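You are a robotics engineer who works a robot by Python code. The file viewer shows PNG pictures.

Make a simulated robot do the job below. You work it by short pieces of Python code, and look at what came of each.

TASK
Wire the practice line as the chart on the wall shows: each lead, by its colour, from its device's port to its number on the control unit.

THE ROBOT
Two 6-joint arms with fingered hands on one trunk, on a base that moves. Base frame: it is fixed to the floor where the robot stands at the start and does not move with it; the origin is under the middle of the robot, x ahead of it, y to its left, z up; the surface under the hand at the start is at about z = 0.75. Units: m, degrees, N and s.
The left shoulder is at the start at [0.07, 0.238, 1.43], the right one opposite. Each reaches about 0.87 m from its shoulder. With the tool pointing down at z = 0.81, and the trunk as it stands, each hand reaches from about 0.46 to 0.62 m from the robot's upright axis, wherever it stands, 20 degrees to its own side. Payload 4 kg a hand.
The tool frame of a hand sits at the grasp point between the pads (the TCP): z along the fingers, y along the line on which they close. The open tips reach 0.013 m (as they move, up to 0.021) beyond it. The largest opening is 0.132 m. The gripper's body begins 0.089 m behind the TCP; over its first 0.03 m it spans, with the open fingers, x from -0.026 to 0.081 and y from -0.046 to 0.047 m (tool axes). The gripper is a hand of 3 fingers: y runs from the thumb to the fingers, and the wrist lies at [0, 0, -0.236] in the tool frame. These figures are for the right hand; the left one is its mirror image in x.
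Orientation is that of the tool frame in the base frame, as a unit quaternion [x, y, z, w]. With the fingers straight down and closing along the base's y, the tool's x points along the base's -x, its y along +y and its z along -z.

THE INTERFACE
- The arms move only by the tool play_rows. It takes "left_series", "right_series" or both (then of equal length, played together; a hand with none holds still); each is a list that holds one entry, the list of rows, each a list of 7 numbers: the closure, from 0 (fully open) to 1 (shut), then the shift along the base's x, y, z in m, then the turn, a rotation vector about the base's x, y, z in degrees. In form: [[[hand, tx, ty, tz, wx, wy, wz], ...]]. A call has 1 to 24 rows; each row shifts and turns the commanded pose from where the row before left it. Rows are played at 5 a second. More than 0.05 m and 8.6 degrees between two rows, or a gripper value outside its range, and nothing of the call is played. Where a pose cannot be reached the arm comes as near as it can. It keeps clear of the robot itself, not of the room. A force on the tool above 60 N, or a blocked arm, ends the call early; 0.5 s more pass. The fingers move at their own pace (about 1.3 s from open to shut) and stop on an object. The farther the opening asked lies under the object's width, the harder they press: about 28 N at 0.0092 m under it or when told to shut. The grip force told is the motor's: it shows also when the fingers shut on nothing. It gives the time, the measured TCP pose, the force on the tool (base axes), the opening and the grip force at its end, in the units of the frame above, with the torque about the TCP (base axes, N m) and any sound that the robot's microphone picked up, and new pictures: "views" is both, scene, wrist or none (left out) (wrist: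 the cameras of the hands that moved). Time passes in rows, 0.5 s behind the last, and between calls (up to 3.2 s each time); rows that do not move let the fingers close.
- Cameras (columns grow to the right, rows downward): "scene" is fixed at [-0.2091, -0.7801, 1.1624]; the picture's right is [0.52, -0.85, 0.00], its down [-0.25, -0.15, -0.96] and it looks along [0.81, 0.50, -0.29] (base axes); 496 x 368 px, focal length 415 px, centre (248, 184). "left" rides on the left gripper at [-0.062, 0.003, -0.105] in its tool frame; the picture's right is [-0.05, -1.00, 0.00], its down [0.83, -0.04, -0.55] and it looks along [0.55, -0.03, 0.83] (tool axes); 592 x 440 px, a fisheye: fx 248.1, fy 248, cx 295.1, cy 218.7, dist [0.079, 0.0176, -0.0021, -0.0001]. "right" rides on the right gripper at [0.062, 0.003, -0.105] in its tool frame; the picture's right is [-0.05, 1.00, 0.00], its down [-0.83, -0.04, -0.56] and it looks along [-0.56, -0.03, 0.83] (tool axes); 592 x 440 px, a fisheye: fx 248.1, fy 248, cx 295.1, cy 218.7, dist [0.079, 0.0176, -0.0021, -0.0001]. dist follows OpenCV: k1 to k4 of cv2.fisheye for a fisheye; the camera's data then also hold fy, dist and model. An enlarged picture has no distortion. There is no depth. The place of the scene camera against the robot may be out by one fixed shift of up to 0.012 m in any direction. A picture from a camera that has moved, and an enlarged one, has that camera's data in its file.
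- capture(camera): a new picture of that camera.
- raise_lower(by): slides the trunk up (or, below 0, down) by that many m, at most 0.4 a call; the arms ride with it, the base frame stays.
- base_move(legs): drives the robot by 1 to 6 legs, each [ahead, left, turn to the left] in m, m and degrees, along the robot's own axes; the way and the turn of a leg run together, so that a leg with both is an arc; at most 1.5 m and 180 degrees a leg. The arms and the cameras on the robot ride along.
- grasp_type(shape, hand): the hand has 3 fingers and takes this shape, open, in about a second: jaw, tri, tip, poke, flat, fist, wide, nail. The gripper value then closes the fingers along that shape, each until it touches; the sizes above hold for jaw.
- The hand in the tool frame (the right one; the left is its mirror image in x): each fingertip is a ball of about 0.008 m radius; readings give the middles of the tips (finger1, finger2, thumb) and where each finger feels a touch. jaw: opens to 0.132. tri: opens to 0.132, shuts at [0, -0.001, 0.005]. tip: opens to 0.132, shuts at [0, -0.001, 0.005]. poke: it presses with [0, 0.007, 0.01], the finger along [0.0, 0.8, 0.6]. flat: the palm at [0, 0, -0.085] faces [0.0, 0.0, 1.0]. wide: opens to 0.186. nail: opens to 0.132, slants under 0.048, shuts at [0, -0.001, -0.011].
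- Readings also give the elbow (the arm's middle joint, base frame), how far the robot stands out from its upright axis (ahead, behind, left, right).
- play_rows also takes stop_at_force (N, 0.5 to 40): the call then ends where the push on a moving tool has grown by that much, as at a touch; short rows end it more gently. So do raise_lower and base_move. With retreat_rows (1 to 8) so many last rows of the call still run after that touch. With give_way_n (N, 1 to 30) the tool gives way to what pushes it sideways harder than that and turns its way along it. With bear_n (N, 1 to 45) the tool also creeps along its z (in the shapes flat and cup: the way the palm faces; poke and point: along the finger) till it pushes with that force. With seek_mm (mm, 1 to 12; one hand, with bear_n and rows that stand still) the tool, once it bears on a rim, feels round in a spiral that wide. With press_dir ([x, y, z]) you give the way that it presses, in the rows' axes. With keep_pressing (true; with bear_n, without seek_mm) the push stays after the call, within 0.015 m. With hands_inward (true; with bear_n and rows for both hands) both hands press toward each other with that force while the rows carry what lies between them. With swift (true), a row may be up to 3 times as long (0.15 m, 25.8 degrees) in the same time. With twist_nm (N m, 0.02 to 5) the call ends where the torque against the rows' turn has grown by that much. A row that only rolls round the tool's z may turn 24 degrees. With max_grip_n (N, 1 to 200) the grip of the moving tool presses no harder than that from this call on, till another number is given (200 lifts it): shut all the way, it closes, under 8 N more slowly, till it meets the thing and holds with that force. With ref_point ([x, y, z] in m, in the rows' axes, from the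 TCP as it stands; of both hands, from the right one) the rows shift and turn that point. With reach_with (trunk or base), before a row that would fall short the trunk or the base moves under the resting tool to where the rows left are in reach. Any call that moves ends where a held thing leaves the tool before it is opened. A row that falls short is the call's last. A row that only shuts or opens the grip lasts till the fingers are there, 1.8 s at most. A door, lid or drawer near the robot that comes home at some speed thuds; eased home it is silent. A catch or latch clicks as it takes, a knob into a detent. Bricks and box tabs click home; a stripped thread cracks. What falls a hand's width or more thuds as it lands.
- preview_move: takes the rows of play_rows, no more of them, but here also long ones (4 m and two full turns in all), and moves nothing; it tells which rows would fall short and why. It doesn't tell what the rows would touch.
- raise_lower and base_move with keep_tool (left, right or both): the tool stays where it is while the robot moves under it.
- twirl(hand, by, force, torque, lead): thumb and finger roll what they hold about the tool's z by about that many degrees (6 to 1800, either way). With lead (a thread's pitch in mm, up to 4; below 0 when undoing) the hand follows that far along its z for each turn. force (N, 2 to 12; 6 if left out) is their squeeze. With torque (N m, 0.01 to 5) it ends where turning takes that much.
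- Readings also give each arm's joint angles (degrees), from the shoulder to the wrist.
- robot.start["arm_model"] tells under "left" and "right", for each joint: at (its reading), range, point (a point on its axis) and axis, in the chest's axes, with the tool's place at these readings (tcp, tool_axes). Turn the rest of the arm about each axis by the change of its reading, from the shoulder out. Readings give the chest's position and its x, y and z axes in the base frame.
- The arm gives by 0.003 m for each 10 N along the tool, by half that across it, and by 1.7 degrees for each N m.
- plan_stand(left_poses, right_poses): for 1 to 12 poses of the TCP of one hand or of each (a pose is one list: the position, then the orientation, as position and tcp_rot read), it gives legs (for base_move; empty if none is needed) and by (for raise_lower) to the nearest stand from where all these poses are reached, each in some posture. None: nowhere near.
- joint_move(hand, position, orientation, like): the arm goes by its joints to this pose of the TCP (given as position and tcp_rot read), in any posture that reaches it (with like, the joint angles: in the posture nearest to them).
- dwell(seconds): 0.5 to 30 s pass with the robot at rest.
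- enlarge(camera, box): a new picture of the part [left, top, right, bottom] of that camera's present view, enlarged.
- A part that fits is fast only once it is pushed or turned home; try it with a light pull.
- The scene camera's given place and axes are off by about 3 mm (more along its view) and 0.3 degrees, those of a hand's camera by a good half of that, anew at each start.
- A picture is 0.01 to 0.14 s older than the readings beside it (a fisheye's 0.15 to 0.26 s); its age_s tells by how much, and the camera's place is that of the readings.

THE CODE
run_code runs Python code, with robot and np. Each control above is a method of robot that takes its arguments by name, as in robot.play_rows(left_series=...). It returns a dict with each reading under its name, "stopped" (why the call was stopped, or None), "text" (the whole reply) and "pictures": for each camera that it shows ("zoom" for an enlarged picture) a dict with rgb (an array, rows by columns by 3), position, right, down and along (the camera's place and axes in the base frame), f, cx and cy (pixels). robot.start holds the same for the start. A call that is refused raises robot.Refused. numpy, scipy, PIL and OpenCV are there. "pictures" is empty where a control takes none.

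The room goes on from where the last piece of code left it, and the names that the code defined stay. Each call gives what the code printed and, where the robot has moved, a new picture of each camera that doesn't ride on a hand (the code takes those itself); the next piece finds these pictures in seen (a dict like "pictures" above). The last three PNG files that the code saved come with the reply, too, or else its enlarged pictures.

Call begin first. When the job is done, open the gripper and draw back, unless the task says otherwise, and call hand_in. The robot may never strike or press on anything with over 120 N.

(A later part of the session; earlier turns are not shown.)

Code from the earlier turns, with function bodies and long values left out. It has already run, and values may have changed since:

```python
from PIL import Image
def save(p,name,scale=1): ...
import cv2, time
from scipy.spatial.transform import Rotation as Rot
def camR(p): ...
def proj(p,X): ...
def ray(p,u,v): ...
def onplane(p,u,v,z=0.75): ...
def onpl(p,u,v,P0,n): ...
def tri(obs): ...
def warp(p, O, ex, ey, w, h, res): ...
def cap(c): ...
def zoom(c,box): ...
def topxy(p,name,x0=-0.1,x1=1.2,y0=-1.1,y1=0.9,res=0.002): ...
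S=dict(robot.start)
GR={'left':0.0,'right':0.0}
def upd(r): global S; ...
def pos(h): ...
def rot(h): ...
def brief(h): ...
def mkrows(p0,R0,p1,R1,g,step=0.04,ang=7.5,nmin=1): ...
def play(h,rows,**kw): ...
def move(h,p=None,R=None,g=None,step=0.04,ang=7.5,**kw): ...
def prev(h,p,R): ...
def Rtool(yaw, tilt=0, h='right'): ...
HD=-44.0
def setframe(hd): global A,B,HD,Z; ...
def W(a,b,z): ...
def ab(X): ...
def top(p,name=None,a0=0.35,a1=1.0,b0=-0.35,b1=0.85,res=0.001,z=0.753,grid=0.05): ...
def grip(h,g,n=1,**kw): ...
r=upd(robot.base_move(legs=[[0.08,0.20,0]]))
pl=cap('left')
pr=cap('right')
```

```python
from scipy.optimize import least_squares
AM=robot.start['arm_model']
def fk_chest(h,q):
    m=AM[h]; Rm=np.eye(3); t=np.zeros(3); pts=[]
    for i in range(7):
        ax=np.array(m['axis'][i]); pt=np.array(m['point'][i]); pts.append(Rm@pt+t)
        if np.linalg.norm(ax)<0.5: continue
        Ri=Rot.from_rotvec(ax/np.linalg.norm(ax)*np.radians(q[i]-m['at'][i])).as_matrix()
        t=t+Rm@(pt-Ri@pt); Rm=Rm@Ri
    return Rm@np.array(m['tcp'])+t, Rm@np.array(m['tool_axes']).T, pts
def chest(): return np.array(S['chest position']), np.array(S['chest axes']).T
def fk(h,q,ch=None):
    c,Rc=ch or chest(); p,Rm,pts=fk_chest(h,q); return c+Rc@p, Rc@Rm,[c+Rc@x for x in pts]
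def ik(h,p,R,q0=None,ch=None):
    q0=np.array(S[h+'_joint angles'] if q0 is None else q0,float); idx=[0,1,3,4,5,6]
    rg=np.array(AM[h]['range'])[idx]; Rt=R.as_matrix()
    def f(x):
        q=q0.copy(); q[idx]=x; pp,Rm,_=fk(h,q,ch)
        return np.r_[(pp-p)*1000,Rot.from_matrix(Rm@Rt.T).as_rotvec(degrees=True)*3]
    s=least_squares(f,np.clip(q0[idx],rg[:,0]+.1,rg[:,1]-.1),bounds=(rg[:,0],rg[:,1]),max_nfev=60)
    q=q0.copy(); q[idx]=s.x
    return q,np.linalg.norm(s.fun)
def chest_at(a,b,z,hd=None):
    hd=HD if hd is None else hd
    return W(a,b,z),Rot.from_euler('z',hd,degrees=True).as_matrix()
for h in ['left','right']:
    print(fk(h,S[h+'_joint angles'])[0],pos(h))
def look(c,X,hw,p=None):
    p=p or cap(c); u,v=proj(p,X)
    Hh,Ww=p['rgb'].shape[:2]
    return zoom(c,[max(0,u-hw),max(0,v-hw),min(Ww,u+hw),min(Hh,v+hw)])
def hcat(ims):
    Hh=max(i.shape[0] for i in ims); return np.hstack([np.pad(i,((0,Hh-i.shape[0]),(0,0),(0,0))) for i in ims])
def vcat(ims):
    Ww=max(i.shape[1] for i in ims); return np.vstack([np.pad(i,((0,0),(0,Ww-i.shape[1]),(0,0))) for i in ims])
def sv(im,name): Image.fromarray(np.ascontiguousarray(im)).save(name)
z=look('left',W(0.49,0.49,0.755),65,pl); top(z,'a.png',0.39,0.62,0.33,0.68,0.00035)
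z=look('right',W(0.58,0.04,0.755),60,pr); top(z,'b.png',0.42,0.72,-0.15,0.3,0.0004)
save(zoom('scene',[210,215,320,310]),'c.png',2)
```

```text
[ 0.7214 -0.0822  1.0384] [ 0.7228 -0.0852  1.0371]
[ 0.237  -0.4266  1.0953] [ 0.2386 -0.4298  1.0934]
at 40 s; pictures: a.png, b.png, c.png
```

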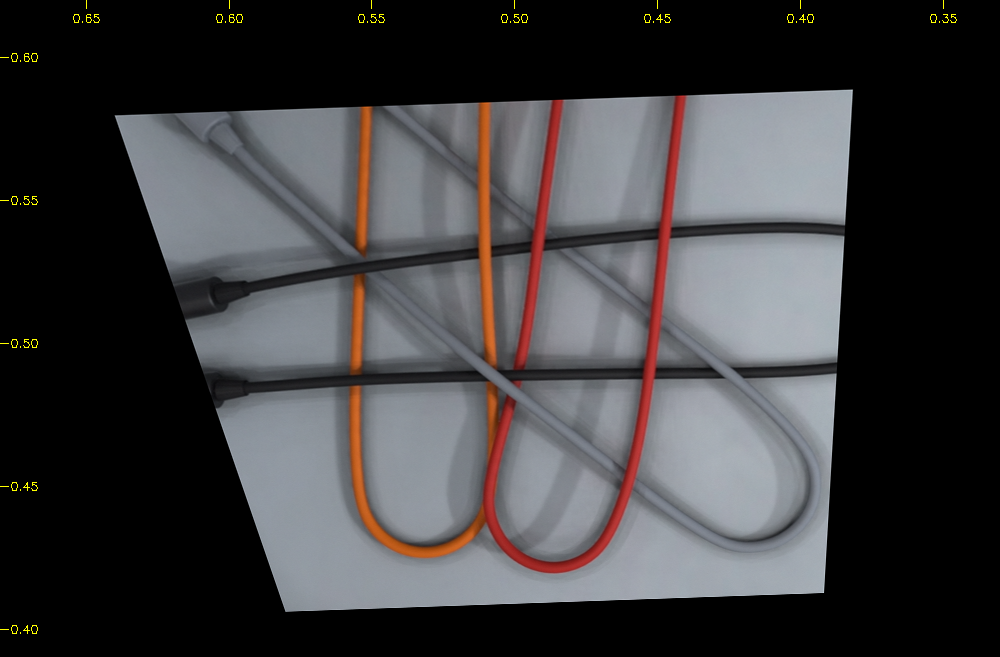

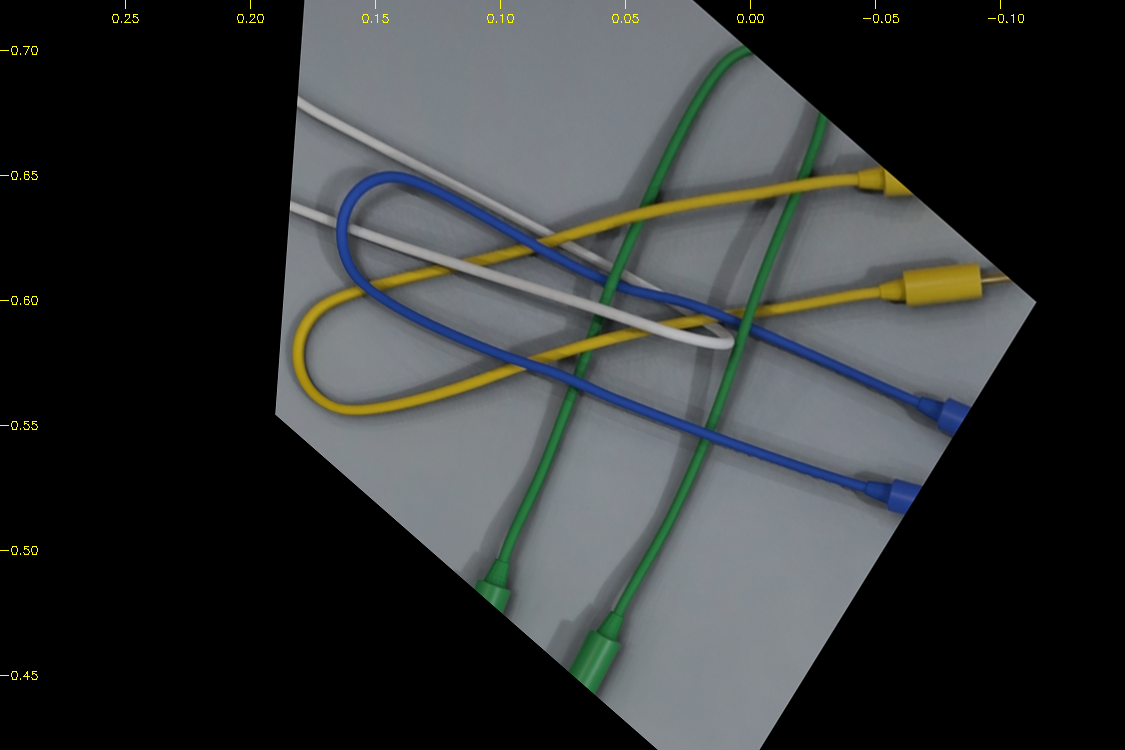

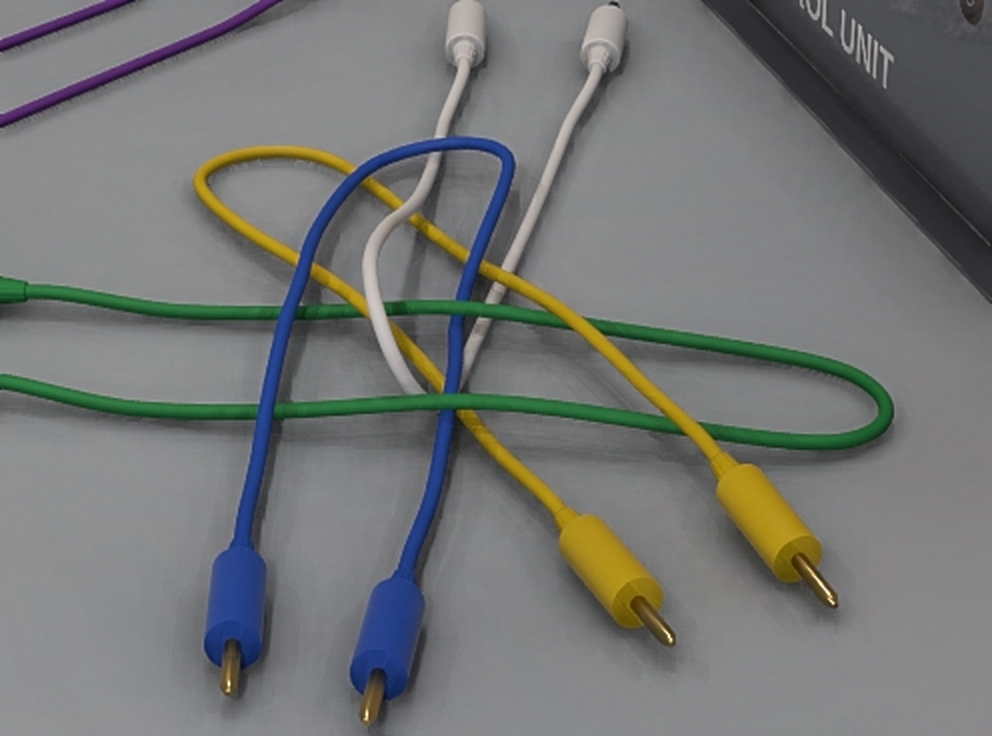

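```python
def chk(h,p,R):
    q,e=ik(h,np.asarray(p),R); print(h,np.round(q,0),round(e,1)); return q,e
chk('right',W(0.56,-0.08,0.93),Rtool(HD,15)); chk('left',W(0.57,0.50,0.93),Rtool(HD,15,'left'))
move('right',W(0.50,-0.15,1.03),Rtool(HD,15)); move('right',W(0.56,-0.10,0.93),Rtool(HD,15)); brief('right')
move('left',W(0.57,0.50,0.93),Rtool(HD,15,'left')); brief('left')
def front(p,name=None,a=0.77,b0=-0.3,b1=0.7,z0=0.74,z1=0.92,res=0.0005,grid=0.02):
    im=warp(p,W(a,b1,z1),-B,-Z,b1-b0,z1-z0,res).copy()
    for x in np.arange(np.ceil(z0/grid)*grid,z1,grid):
        i=int(round((z1-x)/res)); cv2.line(im,(0,i),(8,i),(255,255,0),1); cv2.putText(im,'%.2f'%x,(10,i+4),0,0.35,(255,255,0),1)
    for y in np.arange(np.ceil(b0/grid)*grid,b1,grid):
        j=int(round((b1-y)/res)); cv2.line(im,(j,0),(j,8),(255,255,0),1); cv2.putText(im,'%.2f'%y,(j-14,22),0,0.35,(255,255,0),1)
    if name: Image.fromarray(im).save(name)
    return im
VW=[]
pr=cap('right'); pl=cap('left')
zr=look('right',W(0.77,-0.10,0.83),85,pr); zl=look('left',W(0.77,0.50,0.83),85,pl)
VW+= [zr,zl]
sv(vcat([front(zr,b0=-0.3,b1=0.15),front(zl,b0=0.25,b1=0.7)]),'a.png')
sv(hcat([zr['rgb'],zl['rgb']]),'b.png')
```

```text
right [  0.   5.   0.  95.   5. -80. -91.] 0.0
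left [  0.  14.   0.  94.  13. -79. -88.] 0.0
right t 43.6 p [ 0.3326 -0.4628  0.9313] F [0.9, 0.1, -0.4] T [0.0, 0.01, 0.02] w 0.1315 gf 0.1 q [-0.2, 8.3, 0.0, 95.7, 8.3, -80.1, -89.8] stop None
left t 45.0 p [ 0.7546 -0.0376  0.9318] F [-0.1, 0.2, 0.2] T [0.04, -0.01, 0.02] w 0.132 gf 0.0 q [-0.3, 13.6, 0.0, 94.6, 13.0, -79.1, -87.9] stop None
at 45 s; pictures: scene, a.png, b.png
```

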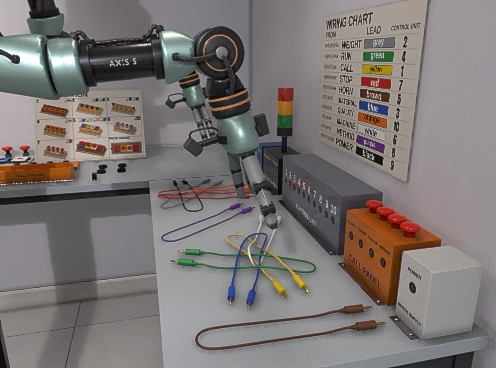

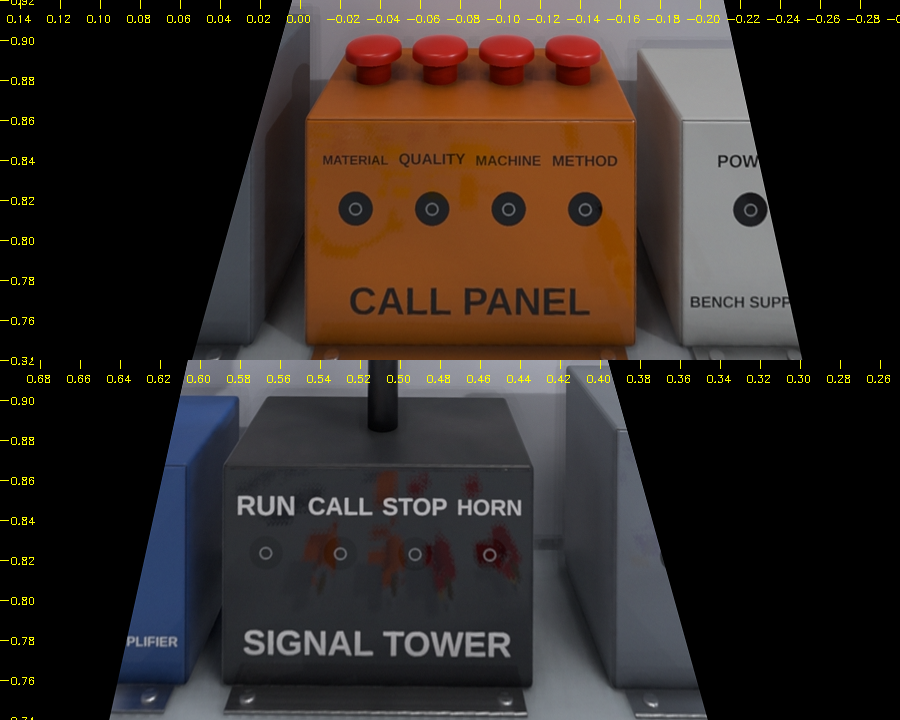

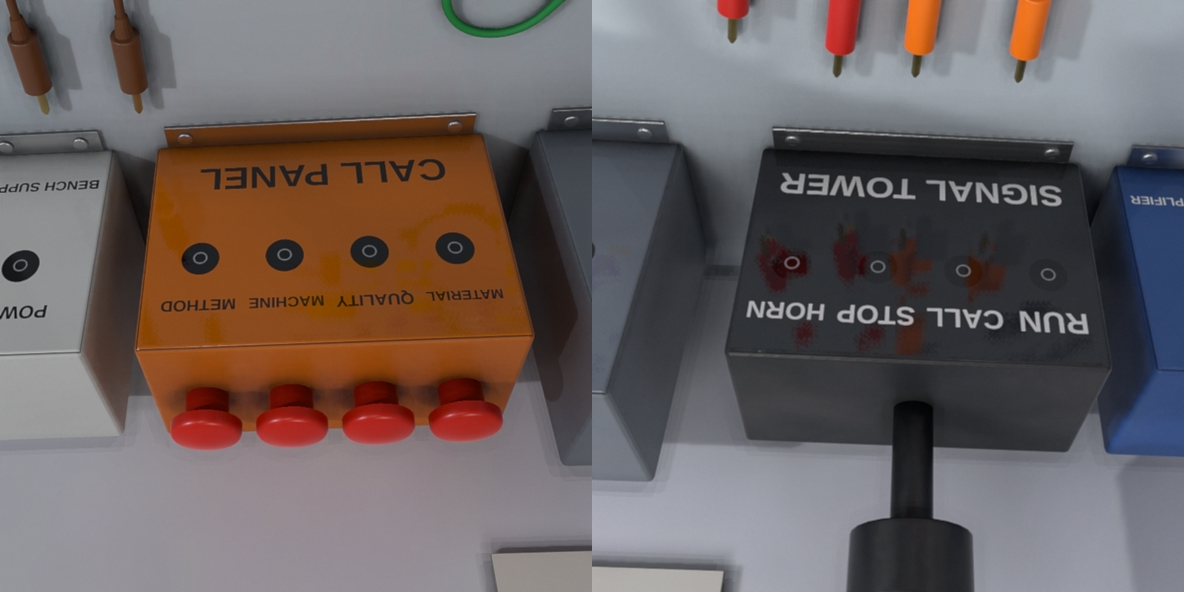

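```python
q0=np.array(S['right_joint angles'])
for cz in [1.48,1.40,1.32,1.25]:
  for ra in [0.08,0.15,0.2,0.25]:
    ch=chest_at(ra,0.0,cz); out=[]
    for (a,b,z) in [(0.76,-0.238,0.82),(0.76,0.0,0.82),(0.76,-0.45,0.82),(0.45,-0.238,0.76),(0.45,0,0.76),(0.6,-0.238,0.76),(0.6,-0.238,0.95),(0.6,-0.238,1.05)]:
        q,e=ik('right',W(a,b,z),Rtool(HD,0),q0,ch); out.append('%5.0f(e%3.0f,w%4.0f)'%(e,q[3],q[5]))
    print(cz,ra,' '.join(out))
```

```text
1.48 0.08    76(e 11,w -41)   104(e 11,w -37)    99(e 11,w -38)     0(e 64,w -64)     6(e 39,w -55)    18(e 11,w -44)     0(e 75,w -95)     0(e 90,w-112)
1.48 0.15    35(e 11,w -48)    64(e 11,w -43)    59(e 11,w -44)     0(e 76,w -64)    23(e 56,w -57)     0(e 41,w -59)     0(e 93,w -99)     5(e107,w-115)
1.48 0.2     8(e 11,w -52)    37(e 11,w -47)    32(e 11,w -48)     0(e 82,w -62)    32(e 64,w -56)     0(e 57,w -63)     0(e103,w-100)    10(e118,w-115)
1.48 0.25     0(e 43,w -68)    13(e 11,w -51)     7(e 11,w -52)     0(e 87,w -59)    39(e 70,w -53)     0(e 68,w -65)     0(e111,w-100)    10(e127,w-115)
1.4 0.08    43(e 11,w -54)    70(e 11,w -49)    65(e 11,w -49)     0(e 86,w -80)    36(e 66,w -75)     0(e 47,w -72)     0(e 87,w-109)    34(e103,w-115)
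1.4 0.15     3(e 11,w -62)    30(e 11,w -56)    25(e 11,w -57)     0(e 97,w -79)    52(e 79,w -75)     0(e 69,w -78)     0(e104,w-113)    45(e121,w-115)
1.4 0.2     0(e 50,w -80)     5(e 11,w -62)     0(e 17,w -66)     0(e103,w -76)    61(e 87,w -73)     0(e 81,w -80)     0(e114,w-115)    42(e130,w-115)
1.4 0.25     0(e 68,w -86)    11(e 43,w -77)     0(e 51,w -79)     0(e107,w -72)    68(e 93,w -69)     0(e 90,w -80)     0(e123,w-115)    36(e138,w-115)
1.32 0.08    18(e 11,w -67)    44(e 11,w -61)    39(e 11,w -62)     0(e103,w -95)    59(e 83,w -92)     0(e 69,w -89)    23(e 99,w-115)    68(e113,w-115)
1.32 0.15     0(e 49,w -89)     6(e 11,w -69)     1(e 11,w -71)     0(e113,w -93)    75(e 96,w -92)     0(e 87,w -94)    36(e118,w-115)    63(e127,w-115)
1.32 0.2     0(e 69,w -96)    11(e 43,w -86)     0(e 52,w -88)     0(e119,w -90)    84(e104,w -90)     0(e 97,w -95)    37(e128,w-115)    53(e136,w-115)
1.32 0.25     0(e 83,w-101)    30(e 59,w -94)     0(e 69,w -93)     0(e124,w -85)    91(e110,w -85)     0(e106,w -95)    33(e136,w-115)    42(e143,w-115)
1.25 0.08     2(e 11,w -77)    28(e 11,w -71)    24(e 11,w -72)     0(e114,w-108)    75(e 95,w-106)     0(e 82,w-102)    58(e110,w-115)    85(e117,w-115)
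1.25 0.15     0(e 62,w-101)     3(e 34,w -89)     0(e 42,w -92)     0(e125,w-106)    91(e108,w-106)     0(e 99,w-106)    58(e125,w-115)    73(e130,w-115)
1.25 0.2     0(e 79,w-108)    24(e 54,w -99)     0(e 64,w-100)     0(e132,w-103)   100(e116,w-104)     0(e109,w-108)    50(e134,w-115)    60(e137,w-115)
1.25 0.25     0(e 92,w-113)    43(e 69,w-107)     0(e 79,w-103)     0(e137,w -97)   107(e123,w -99)     0(e118,w-108)    40(e142,w-115)    46(e144,w-115)
at 45 s; pictures: none, as the robot has not moved
```

```python
save(zoom('scene',[160,40,320,240]),'a.png',2)
```

```text
at 45 s; pictures: a.png
```

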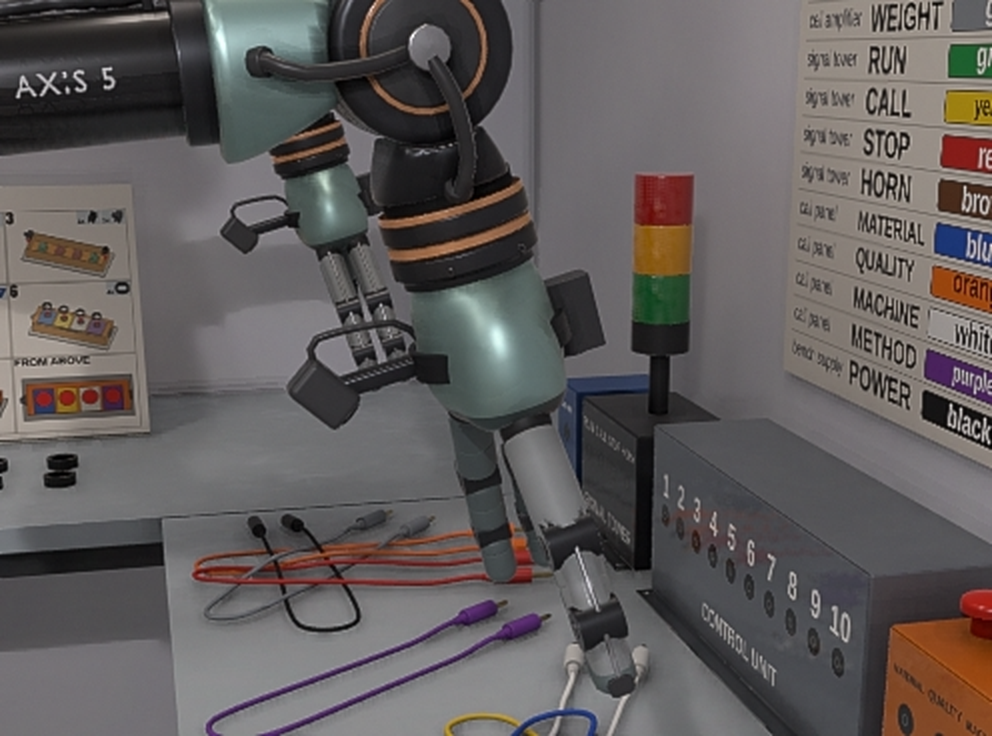

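```python
def base_ab():
    x,y,h=S['robot x, y, heading']; return np.r_[ab([x,y,0])[:2],h]
def drive(a,b,hd=None,**kw):
    x,y,h=S['robot x, y, heading']; hd=HD if hd is None else hd
    d=W(a,b,0)-np.array([x,y,0]); l=Rot.from_euler('z',-h,degrees=True).apply(d)
    r=upd(robot.base_move(legs=[[float(l[0]),float(l[1]),float(hd-h)]],**kw)); print('base',base_ab(),r['stopped']); return r
drive(0.20,0.19,keep_tool='both')
r=upd(robot.raise_lower(by=-0.05,keep_tool='both')); print(S['chest position'],r['stopped'])
brief('left');brief('right')
VW=[('right',zr),('left',zl)]
def viewat(h,a,b,z,tilt,targets,hw=60,yaw=0):
    move(h,W(a,b,z),Rtool(HD+yaw,tilt,h)); upd(robot.dwell(seconds=0.5)); p=cap(h)
    out=[]
    for t in targets:
        zz=look(h,W(*t),hw,p); VW.append((h,zz)); out.append(zz['rgb'])
    return out
o=[]
o+=viewat('right',0.62,-0.17,0.90,20,[(0.77,-0.19,0.82),(0.77,-0.07,0.82)])
o+=viewat('right',0.66,-0.10,0.84,35,[(0.77,-0.19,0.82),(0.77,-0.07,0.82)])
o+=viewat('right',0.68,-0.05,0.93,5,[(0.77,-0.09,0.82),(0.77,0.08,0.82)])
o+=viewat('right',0.64,0.08,0.87,25,[(0.77,-0.03,0.82),(0.77,0.11,0.82)])
sv(cv2.resize(vcat([hcat(o[:4]),hcat(o[4:])]),None,fx=.5,fy=.5,interpolation=cv2.INTER_AREA),'a.png')
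brief('right')
```

```text
base [  0.2051   0.1913 -44.2   ] None
[0.2786, -0.0039, 1.4305] None
left t 49.6 p [ 0.7558 -0.0399  0.9328] F [1.0, 0.2, 0.2] T [0.01, -0.03, 0.01] w 0.132 gf 0.1 q [-20.6, 21.7, 0.0, 121.1, 17.5, -83.8, -79.0] stop None
right t 49.6 p [ 0.331  -0.4624  0.9322] F [1.1, 0.3, 0.2] T [-0.02, 0.04, 0.0] w 0.1315 gf 0.0 q [-22.2, 18.4, 0.0, 123.0, 14.5, -84.4, -79.7] stop None
right t 57.4 p [ 0.4751 -0.4552  0.9041] F [0.3, 1.6, 0.0] T [0.02, -0.02, -0.02] w 0.1315 gf 0.1 q [-2.5, -10.1, 0.0, 101.8, -9.8, -86.1, -92.2] stop None
at 57 s; pictures: scene, a.png
```

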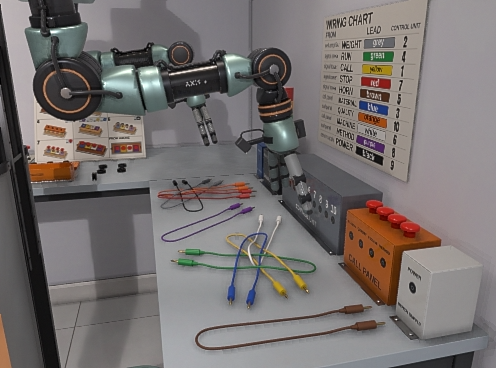

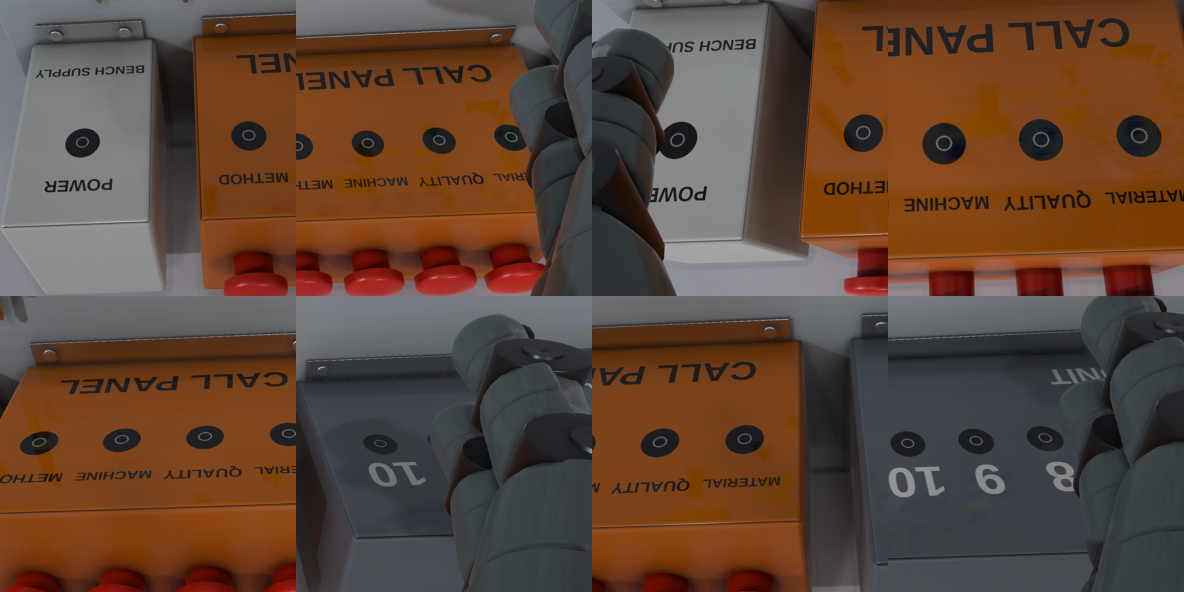

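```python
print(prev('right',W(0.64,0.08,0.87),Rtool(HD,25))['text'])
STD=('time','left_','right_','trunk travel','robot x','stands out','chest ')
def extra(r):
    for l in r['text'].split('\n'):
        if not l.startswith(STD) and 'joints allow' not in l and l.strip(): print('  >>',l)
def play(h,rows,**kw):
    r=None
    for i in range(0,len(rows),24):
        r=upd(robot.play_rows(**{h+'_series':[rows[i:i+24]]},**kw)); extra(r)
        GR[h]=rows[min(i+23,len(rows)-1)][0]
        if r['stopped']: print('STOPPED',r['stopped']); break
    return r
def ring(p,X,rad=0.012,res=0.0001,a=None,show=False):
    a0,b0,z0=X
    im=warp(p,W(a0,b0+rad,z0+rad),-B,-Z,2*rad,2*rad,res)
    g=im.astype(np.float32).mean(2)
    n=45; yy,xx=np.mgrid[-n:n+1,-n:n+1]; rr=np.hypot(xx,yy)*res
    T=np.exp(-((rr-0.0028)/0.0005)**2).astype(np.float32)
    m=cv2.matchTemplate(g,T,cv2.TM_CCOEFF_NORMED)
    i,j=np.unravel_index(np.argmax(m),m.shape)
    P=W(a0,b0+rad-(j+n)*res,z0+rad-(i+n)*res)
    return P,float(m[i,j]),im
SK={'POWER':-0.225,'METHOD':-0.142,'MACHINE':-0.104,'QUALITY':-0.066,'MATERIAL':-0.028}
for i in range(1,11): SK[str(i)]=0.066+(10-i)*0.0335
SK.update({'HORN':0.455,'STOP':0.493,'CALL':0.53,'RUN':0.567,'WEIGHT':0.645})
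SK={k:np.array([0.771,b,0.819]) for k,b in SK.items()}
def inview(p,X,m=25):
    u,v=proj(p,X); Hh,Ww=p['rgb'].shape[:2]; return m<u<Ww-m and m<v<Hh-m
for k in SK:
    s=''
    for n,(h,p) in enumerate(VW):
        if inview(p,W(*SK[k])):
            P,sc,_=ring(p,SK[k],0.016)
            if sc>0.5: s+=' [%d %.4f %.4f %.2f]'%(n,ab(P)[1],P[2],sc)
    print(k,s)
```

```text
right hand would fall short: row 1 (row 1: the arm would meet the robot's body; short by 0.086 m and 12.0 degrees; no clear posture reaches the last pose from here; it does with the base 0.0 m ahead and 0.1 to the left; it does with the tool turned by [29.0, 2.0, 9.0] degrees about the base axes; with reach_with the robot looks for a place from which the rows are in reach)
right fingertips at the last pose, as now bent (base frame): [[0.564, -0.331, 0.861], [0.58, -0.346, 0.871], [0.468, -0.446, 0.866]]
POWER  [2 -0.2255 0.8150 0.97] [4 -0.2264 0.8166 0.96]
METHOD  [0 -0.1426 0.8147 0.98] [2 -0.1420 0.8153 0.96] [4 -0.1431 0.8167 0.96] [6 -0.1451 0.8136 0.94]
MACHINE  [0 -0.1041 0.8148 0.98] [3 -0.1035 0.8153 0.95] [5 -0.1045 0.8168 0.94] [6 -0.1061 0.8138 0.96]
QUALITY  [0 -0.0657 0.8149 0.98] [3 -0.0649 0.8155 0.96] [5 -0.0659 0.8169 0.95] [6 -0.0671 0.8139 0.96] [8 -0.0690 0.8155 0.96]
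MATERIAL  [0 -0.0273 0.8150 0.98] [3 -0.0264 0.8156 0.96] [5 -0.0274 0.8169 0.95] [8 -0.0303 0.8156 0.96]
1 
2 
3 
4 
5 
6 
7 
8  [9 0.1233 0.8158 0.96]
9  [9 0.0887 0.8158 0.97]
10  [7 0.0569 0.8145 0.96] [9 0.0546 0.8157 0.76]
HORN  [1 0.4552 0.8220 0.96]
STOP  [1 0.4927 0.8223 0.98]
CALL  [1 0.5302 0.8227 0.96]
RUN  [1 0.5676 0.8230 0.98]
WEIGHT
at 57 s; pictures: scene
```

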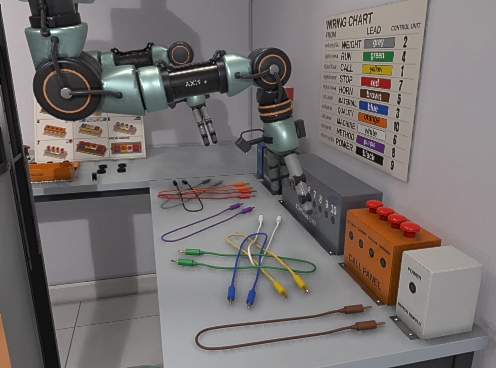

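```python
o=[]
o+=viewat('right',0.66,-0.02,0.88,15,[(0.77,0.07,0.82),(0.77,0.15,0.82)],yaw=40)
o+=viewat('right',0.68,0.0,0.86,15,[(0.77,-0.07,0.82),(0.77,-0.17,0.82)],yaw=-40)
move('right',W(0.6,-0.12,0.93),Rtool(HD,15))
o+=viewat('left',0.66,0.58,0.87,20,[(0.77,0.62,0.82),(0.77,0.52,0.82)])
o+=viewat('left',0.68,0.50,0.92,5,[(0.77,0.55,0.82),(0.77,0.46,0.82)])
o+=viewat('left',0.68,0.50,0.86,15,[(0.77,0.55,0.82),(0.77,0.63,0.82)],yaw=40)
o+=viewat('left',0.68,0.40,0.85,25,[(0.77,0.46,0.82),(0.77,0.35,0.82)])
o+=viewat('left',0.68,0.38,0.87,15,[(0.77,0.33,0.82),(0.77,0.24,0.82)],yaw=-35)
o+=viewat('left',0.70,0.33,0.90,10,[(0.77,0.33,0.82),(0.77,0.22,0.82)],yaw=-25)
move('left',W(0.6,0.5,0.93),Rtool(HD,15,'left'))
sv(cv2.resize(vcat([hcat(o[i:i+4]) for i in range(0,len(o),4)]),None,fx=.5,fy=.5,interpolation=cv2.INTER_AREA),'a.png')
for i in range(1,11): SK[str(i)][1]=0.057+(10-i)*0.0345
for k in SK: SK[k][2]=0.817
OBS=[]
for k in SK:
    s=''
    for n,(h,p) in enumerate(VW):
        if inview(p,W(*SK[k])):
            P,sc,_=ring(p,SK[k],0.018)
            if sc>0.85: s+=' [%d %.4f %.4f]'%(n,ab(P)[1],P[2]); OBS.append((k,n,P))
    print(k,s)
```

```text
>> right hand out of reach, approached as far as the arm can: row 9 (row 9: the arm would meet the robot's body; short by 0.003 m and 7.0 degrees)
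  >> left hand out of reach, approached as far as the arm can: row 2 (row 2: the arm would meet the robot's body; short by 0.018 m and 3.0 degrees)
POWER  [2 -0.2255 0.8150] [4 -0.2264 0.8166]
METHOD  [0 -0.1426 0.8147] [2 -0.1420 0.8153] [4 -0.1431 0.8167] [6 -0.1451 0.8136] [13 -0.1452 0.8157]
MACHINE  [0 -0.1041 0.8148] [3 -0.1035 0.8153] [5 -0.1045 0.8168] [6 -0.1061 0.8138] [12 -0.1062 0.8158] [13 -0.1063 0.8157]
QUALITY  [0 -0.0657 0.8149] [3 -0.0649 0.8155] [5 -0.0659 0.8169] [6 -0.0671 0.8139] [8 -0.0690 0.8155] [12 -0.0673 0.8159]
MATERIAL  [0 -0.0273 0.8150] [3 -0.0264 0.8156] [5 -0.0274 0.8169] [8 -0.0303 0.8156] [12 -0.0285 0.8160]
1  [21 0.3597 0.8214] [22 0.3593 0.8196] [24 0.3579 0.8226]
2  [21 0.3261 0.8213] [22 0.3256 0.8196] [24 0.3244 0.8225]
3  [22 0.2919 0.8195] [23 0.2920 0.8195] [24 0.2909 0.8223]
4  [11 0.2613 0.8156] [22 0.2582 0.8194] [23 0.2583 0.8195] [25 0.2573 0.8222]
5  [11 0.2269 0.8155] [23 0.2245 0.8194] [25 0.2236 0.8221]
6  [11 0.1925 0.8153] [23 0.1906 0.8193] [25 0.1898 0.8219]
7  [10 0.1579 0.8152] [11 0.1579 0.8152] [23 0.1568 0.8193] [25 0.1561 0.8218]
8  [9 0.1233 0.8158] [10 0.1235 0.8150] [11 0.1235 0.8150] [23 0.1227 0.8192]
9  [9 0.0887 0.8158] [10 0.0888 0.8150] [11 0.0888 0.8150]
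10  [7 0.0569 0.8145] [9 0.0542 0.8157] [10 0.0542 0.8148]
HORN  [1 0.4552 0.8220] [17 0.4545 0.8229] [20 0.4532 0.8216]
STOP  [1 0.4927 0.8223] [15 0.4937 0.8207] [16 0.4916 0.8230] [17 0.4916 0.8230] [18 0.4914 0.8203] [20 0.4906 0.8217]
CALL  [1 0.5302 0.8227] [15 0.5312 0.8208] [16 0.5287 0.8231] [18 0.5287 0.8204]
RUN  [1 0.5676 0.8230] [14 0.5687 0.8210] [15 0.5687 0.8209] [16 0.5658 0.8232] [18 0.5659 0.8206] [19 0.5659 0.8206]
WEIGHT  [14 0.6407 0.8212] [19 0.6374 0.8208]
at 77 s; pictures: scene, a.png
```

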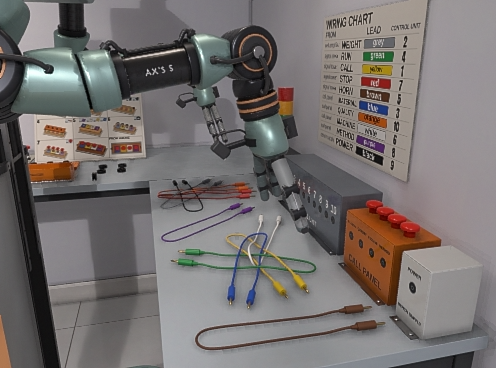

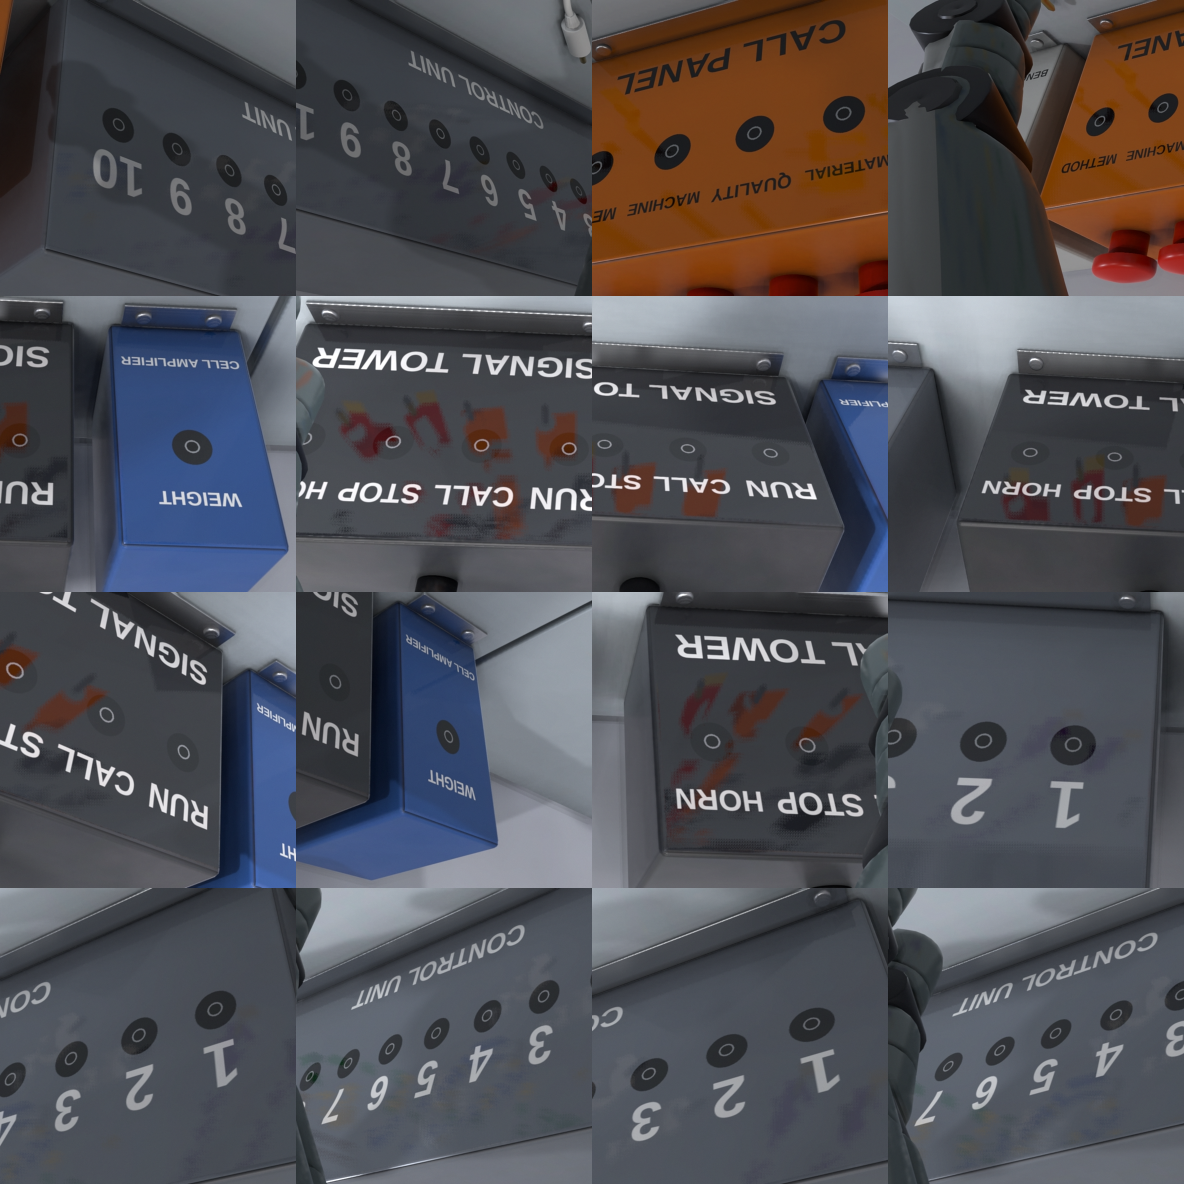

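```python
poses=[(0,15),(0,15)]+[x for x in [(0,20),(0,35),(0,5),(-3,14),(40,15),(-40,15),(0,20),(0,5),(40,15),(0,25),(-35,15),(-25,10)] for _ in (0,1)]
pid=[0,1]+[2+i//2 for i in range(24)]
VR=[Rtool(HD+y,t,VW[n][0]).as_matrix() for n,(y,t) in enumerate(poses)]
keys=list(SK)
def unpack(x):
    a0,k,z0,kz=x[:4]; bs=x[4:24]; cl=x[24:30]; cr=x[30:36]; pn=x[36:].reshape(-1,6)
    return a0,k,z0,kz,bs,{'left':cl,'right':cr},pn
def res(x,pri=True):
    a0,k,z0,kz,bs,cc,pn=unpack(x); out=[]
    for key,n,P in OBS:
        h,p=VW[n]; b=bs[keys.index(key)]; X=W(a0+k*(b-0.2),b,z0+kz*(b-0.2))
        c=p['position']+VR[n]@cc[h][:3]+pn[pid[n],:3]
        d=P-p['position']; d/=np.linalg.norm(d)
        d=d+np.cross(VR[n]@cc[h][3:]+pn[pid[n],3:],d)
        out+=list(np.cross(X-c,d)/0.00008)
    if pri:
        for h in cc: out+=list(cc[h][:3]/0.0018)+list(cc[h][3:]/np.radians(0.18))
        out+=list((pn[:,:3]/0.0003).ravel())+list((pn[:,3:]/np.radians(0.08)).ravel())+[kz/0.0005]
    return np.array(out)
x0=np.r_[0.771,0,0.817,0,[SK[k][1] for k in keys],np.zeros(12),np.zeros(6*14)]
s=least_squares(res,x0,x_scale=1e-3)
a0,k,z0,kz,bs,CC,pn=unpack(s.x)
print(a0,np.degrees(k),z0,kz); print(dict(zip(keys,np.round(bs,4))))
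for h in CC: print(h,CC[h][:3]*1000,np.degrees(CC[h][3:]))
print(np.c_[pn[:,:3]*1000,np.degrees(pn[:,3:])].round(2)); print(np.std(res(s.x,False)))
cov=np.linalg.inv(s.jac.T@s.jac); sd=np.sqrt(np.diag(cov)); print(sd[:5]*1000,sd[24:36]*1000)
```

```text
0.7709294093381996 0.3376950907781624 0.8193819307587439 -0.0003827854056401582
{'POWER': np.float64(-0.2244), 'METHOD': np.float64(-0.143), 'MACHINE': np.float64(-0.1053), 'QUALITY': np.float64(-0.0675), 'MATERIAL': np.float64(-0.0297), '1': np.float64(0.3586), '2': np.float64(0.3246), '3': np.float64(0.2906), '4': np.float64(0.2567), '5': np.float64(0.2227), '6': np.float64(0.1887), '7': np.float64(0.1548), '8': np.float64(0.1208), '9': np.float64(0.0869), '10': np.float64(0.053), 'HORN': np.float64(0.4536), 'STOP': np.float64(0.4916), 'CALL': np.float64(0.5296), 'RUN': np.float64(0.5676), 'WEIGHT': np.float64(0.6409)}
left [-0.9393  0.0007 -1.0642] [-0.0649 -0.1597  0.061 ]
right [-3.4631 -0.1404  0.5306] [0.0532 0.0153 0.098 ]
[[-0.16 -0.05  0.28 -0.08 -0.04 -0.05]
 [-0.19 -0.04 -0.14 -0.08  0.19  0.05]
 [ 0.12 -0.01 -0.06  0.   -0.    0.03]
 [-0.27  0.1  -0.11 -0.01  0.08 -0.05]
 [-0.03 -0.18 -0.36  0.01  0.05 -0.07]
 [-0.01  0.31 -0.04  0.12 -0.03  0.  ]
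 [ 0.22 -0.07  0.28 -0.06 -0.08  0.02]
 [ 0.21 -0.21 -0.08  0.01 -0.05  0.06]
 [ 0.01 -0.41  0.01 -0.07 -0.   -0.05]
 [-0.07  0.3   0.23  0.09 -0.06 -0.03]
 [ 0.19  0.19  0.29  0.05 -0.13  0.03]
 [-0.11 -0.   -0.39  0.06  0.09 -0.05]
 [-0.09 -0.28  0.54 -0.11 -0.08 -0.07]
 [ 0.18  0.35 -0.45  0.14  0.01  0.06]]
0.3017343744488002
[0.3629 1.1572 0.7534 0.4558 0.6185] [0.4738 0.6566 0.8111 1.4219 1.4741 1.2057 0.4474 0.641  0.7784 1.221  1.5126 1.2164]
at 77 s; pictures: none, as the robot has not moved
```

```python
SKW={key:W(a0+k*(b-0.2),b,0.8197) for key,b in zip(keys,bs)}
setframe(-44.34)
SK={key:ab(X) for key,X in SKW.items()}
print({key:np.round(v,4).tolist() for key,v in SK.items()})
def fixcam(c,p):
    if c=='scene': return p
    Rt=rot(c).as_matrix(); dR=Rot.from_rotvec(Rt@CC[c][3:])
    p=dict(p); p['position']=p['position']+Rt@CC[c][:3]
    for kk in('right','down','along'): p[kk]=dR.apply(p[kk])
    p['tool_p']=pos(c); p['tool_R']=rot(c)
    return p
def cap(c): return fixcam(c,robot.capture(camera=c)['pictures'][c])
def zoom(c,box): return fixcam(c,robot.enlarge(camera=c,box=[int(round(b)) for b in box])['pictures']['zoom'])
move('right',W(0.64,-0.19,0.84),Rtool(HD,-15)); 
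z=look('right',W(0.70,-0.19,0.757),45)
im1=top(z,None,0.66,0.75,-0.24,-0.14,0.00015,z=0.757,grid=0.01)
move('right',W(0.58,-0.19,0.92),Rtool(HD,0))
move('right',W(0.55,-0.19,0.98),Rtool(HD+72,0),g=0.89); brief('right'); print(S['right_fingertips'])
def toolview(p,h,plane='yz',off=0,r0=(-0.06,0.06),r1=(-0.1,0.02),res=0.0002,grid=0.01):
    Rm=rot(h).as_matrix(); ex=Rm[:,'xyz'.index(plane[0])]; ey=Rm[:,'xyz'.index(plane[1])]; en=Rm[:,[i for i in range(3) if 'xyz'[i] not in plane][0]]
    im=warp(p,pos(h)+ex*r0[0]+ey*r1[0]+en*off,ex,ey,r0[1]-r0[0],r1[1]-r1[0],res).copy()
    for x in np.arange(np.ceil(r1[0]/grid)*grid,r1[1],grid):
        i=int(round((x-r1[0])/res)); cv2.line(im,(0,i),(8,i),(255,255,0),1); cv2.putText(im,'%.0f'%(x*1000),(10,i+4),0,0.35,(255,255,0),1)
    for y in np.arange(np.ceil(r0[0]/grid)*grid,r0[1],grid):
        j=int(round((y-r0[0])/res)); cv2.line(im,(j,0),(j,8),(255,255,0),1); cv2.putText(im,'%.0f'%(y*1000),(j-10,22),0,0.35,(255,255,0),1)
    return im
ps=cap('scene')
zs=look('scene',pos('right')+[0,0,0.04],55,ps)
im2=toolview(zs,'right')
sv(hcat([im1,im2]),'a.png')
```

```text
{'POWER': [0.7697, -0.2198, 0.8197], 'METHOD': [0.7697, -0.1384, 0.8197], 'MACHINE': [0.7697, -0.1007, 0.8197], 'QUALITY': [0.7697, -0.0629, 0.8197], 'MATERIAL': [0.7697, -0.0251, 0.8197], '1': [0.7697, 0.3632, 0.8197], '2': [0.7697, 0.3291, 0.8197], '3': [0.7697, 0.2952, 0.8197], '4': [0.7697, 0.2612, 0.8197], '5': [0.7697, 0.2273, 0.8197], '6': [0.7697, 0.1933, 0.8197], '7': [0.7697, 0.1593, 0.8197], '8': [0.7697, 0.1254, 0.8197], '9': [0.7697, 0.0914, 0.8197], '10': [0.7697, 0.0576, 0.8197], 'HORN': [0.7697, 0.4582, 0.8197], 'STOP': [0.7697, 0.4962, 0.8197], 'CALL': [0.7697, 0.5341, 0.8197], 'RUN': [0.7697, 0.5722, 0.8197], 'WEIGHT': [0.7697, 0.6454, 0.8197]}
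right t 82.1 p [ 0.2629 -0.5236  0.9783] F [0.1, 0.8, 0.4] T [0.0, 0.02, -0.02] w 0.0169 gf 0.0 q [-14.1, 46.5, 0.0, 117.3, 44.9, -95.1, -142.4] stop None
[[0.0122, 0.0124, 0.0039], [-0.0116, 0.011, 0.0043], [-0.0002, -0.0155, 0.0034]]
at 82 s; pictures: scene, a.png
```

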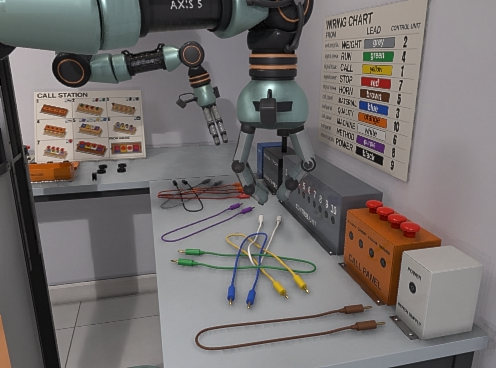

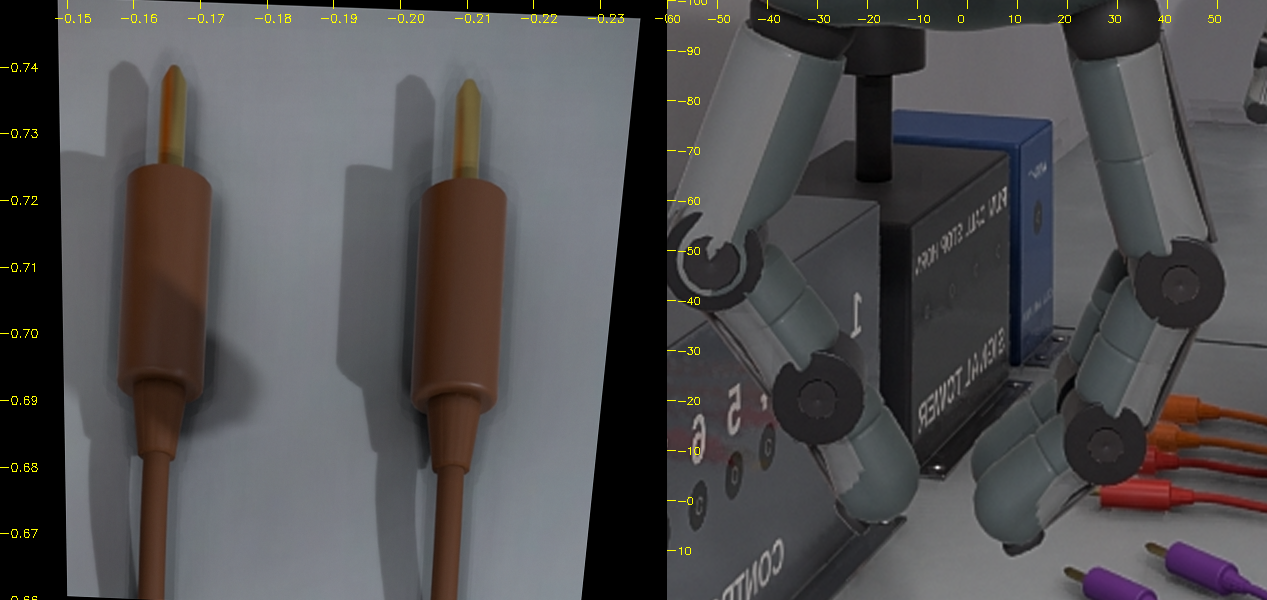

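```python
def gval(w): return 1-w/0.132
def Rab(ang,h,tilt=0,roll=0):
    # ang: direction of the plug's pin in bench axes (0 = toward the wall, 90 = left)
    R=Rtool(HD+ang,tilt,h)
    d=np.cos(np.radians(ang))*A+np.sin(np.radians(ang))*B
    return Rot.from_rotvec(d*np.radians(roll))*R
def settle(h,p,R,n=2,tol=0.0004):
    for i in range(n):
        e=np.asarray(p)-pos(h); w=(R*rot(h).inv()).as_rotvec(degrees=True)
        if np.linalg.norm(e)<tol and np.linalg.norm(w)<0.3: break
        play(h,[[GR[h]]+[float(x) for x in e]+[float(x) for x in w],[GR[h],0,0,0,0,0,0]])
def st(h):
    e=(rot(h)*Rab(0,h).inv()).as_rotvec(degrees=True)
    F=np.array(S[h+'_ft_force'])
    print(h,'abz',ab(pos(h)),'rot',ab(e).round(1),'F',ab(F).round(1),'w',S[h+'_gripper_width'],'gf',S[h+'_gripper_force'],'q',np.round(S[h+'_joint angles']).astype(int).tolist())
move('right',W(0.6,-0.19,0.90),Rab(0,'right'),g=gval(0.03))
ang=-1.5; front_face=np.array([0.7235,-0.1657])
d=np.array([np.cos(np.radians(ang)),np.sin(np.radians(ang))]); c=front_face-0.021*d
move('right',W(c[0],c[1],0.82),Rab(ang,'right')); move('right',W(c[0],c[1],0.785),step=0.02); settle('right',W(c[0],c[1],0.785),Rab(ang,'right')); st('right')
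z=look('right',W(c[0]+0.005,c[1],0.757),50)
im1=top(z,None,0.66,0.75,-0.21,-0.12,0.00015,z=0.7564,grid=0.01)
sv(hcat([im1,z['rgb']]),'a.png'); print(S['right_fingertips'])
```

```text
right abz [ 0.7009 -0.1661  0.7846] rot [-0.1 -0.1 -1.8] F [-0.1 -0.7  0.9] w 0.03 gf 0.1 q [21, 13, 0, 50, 13, -72, -97]
[[0.0113, 0.0228, 0.0047], [-0.012, 0.0223, 0.005], [0.0, -0.0236, 0.0037]]
at 88 s; pictures: scene, a.png
```

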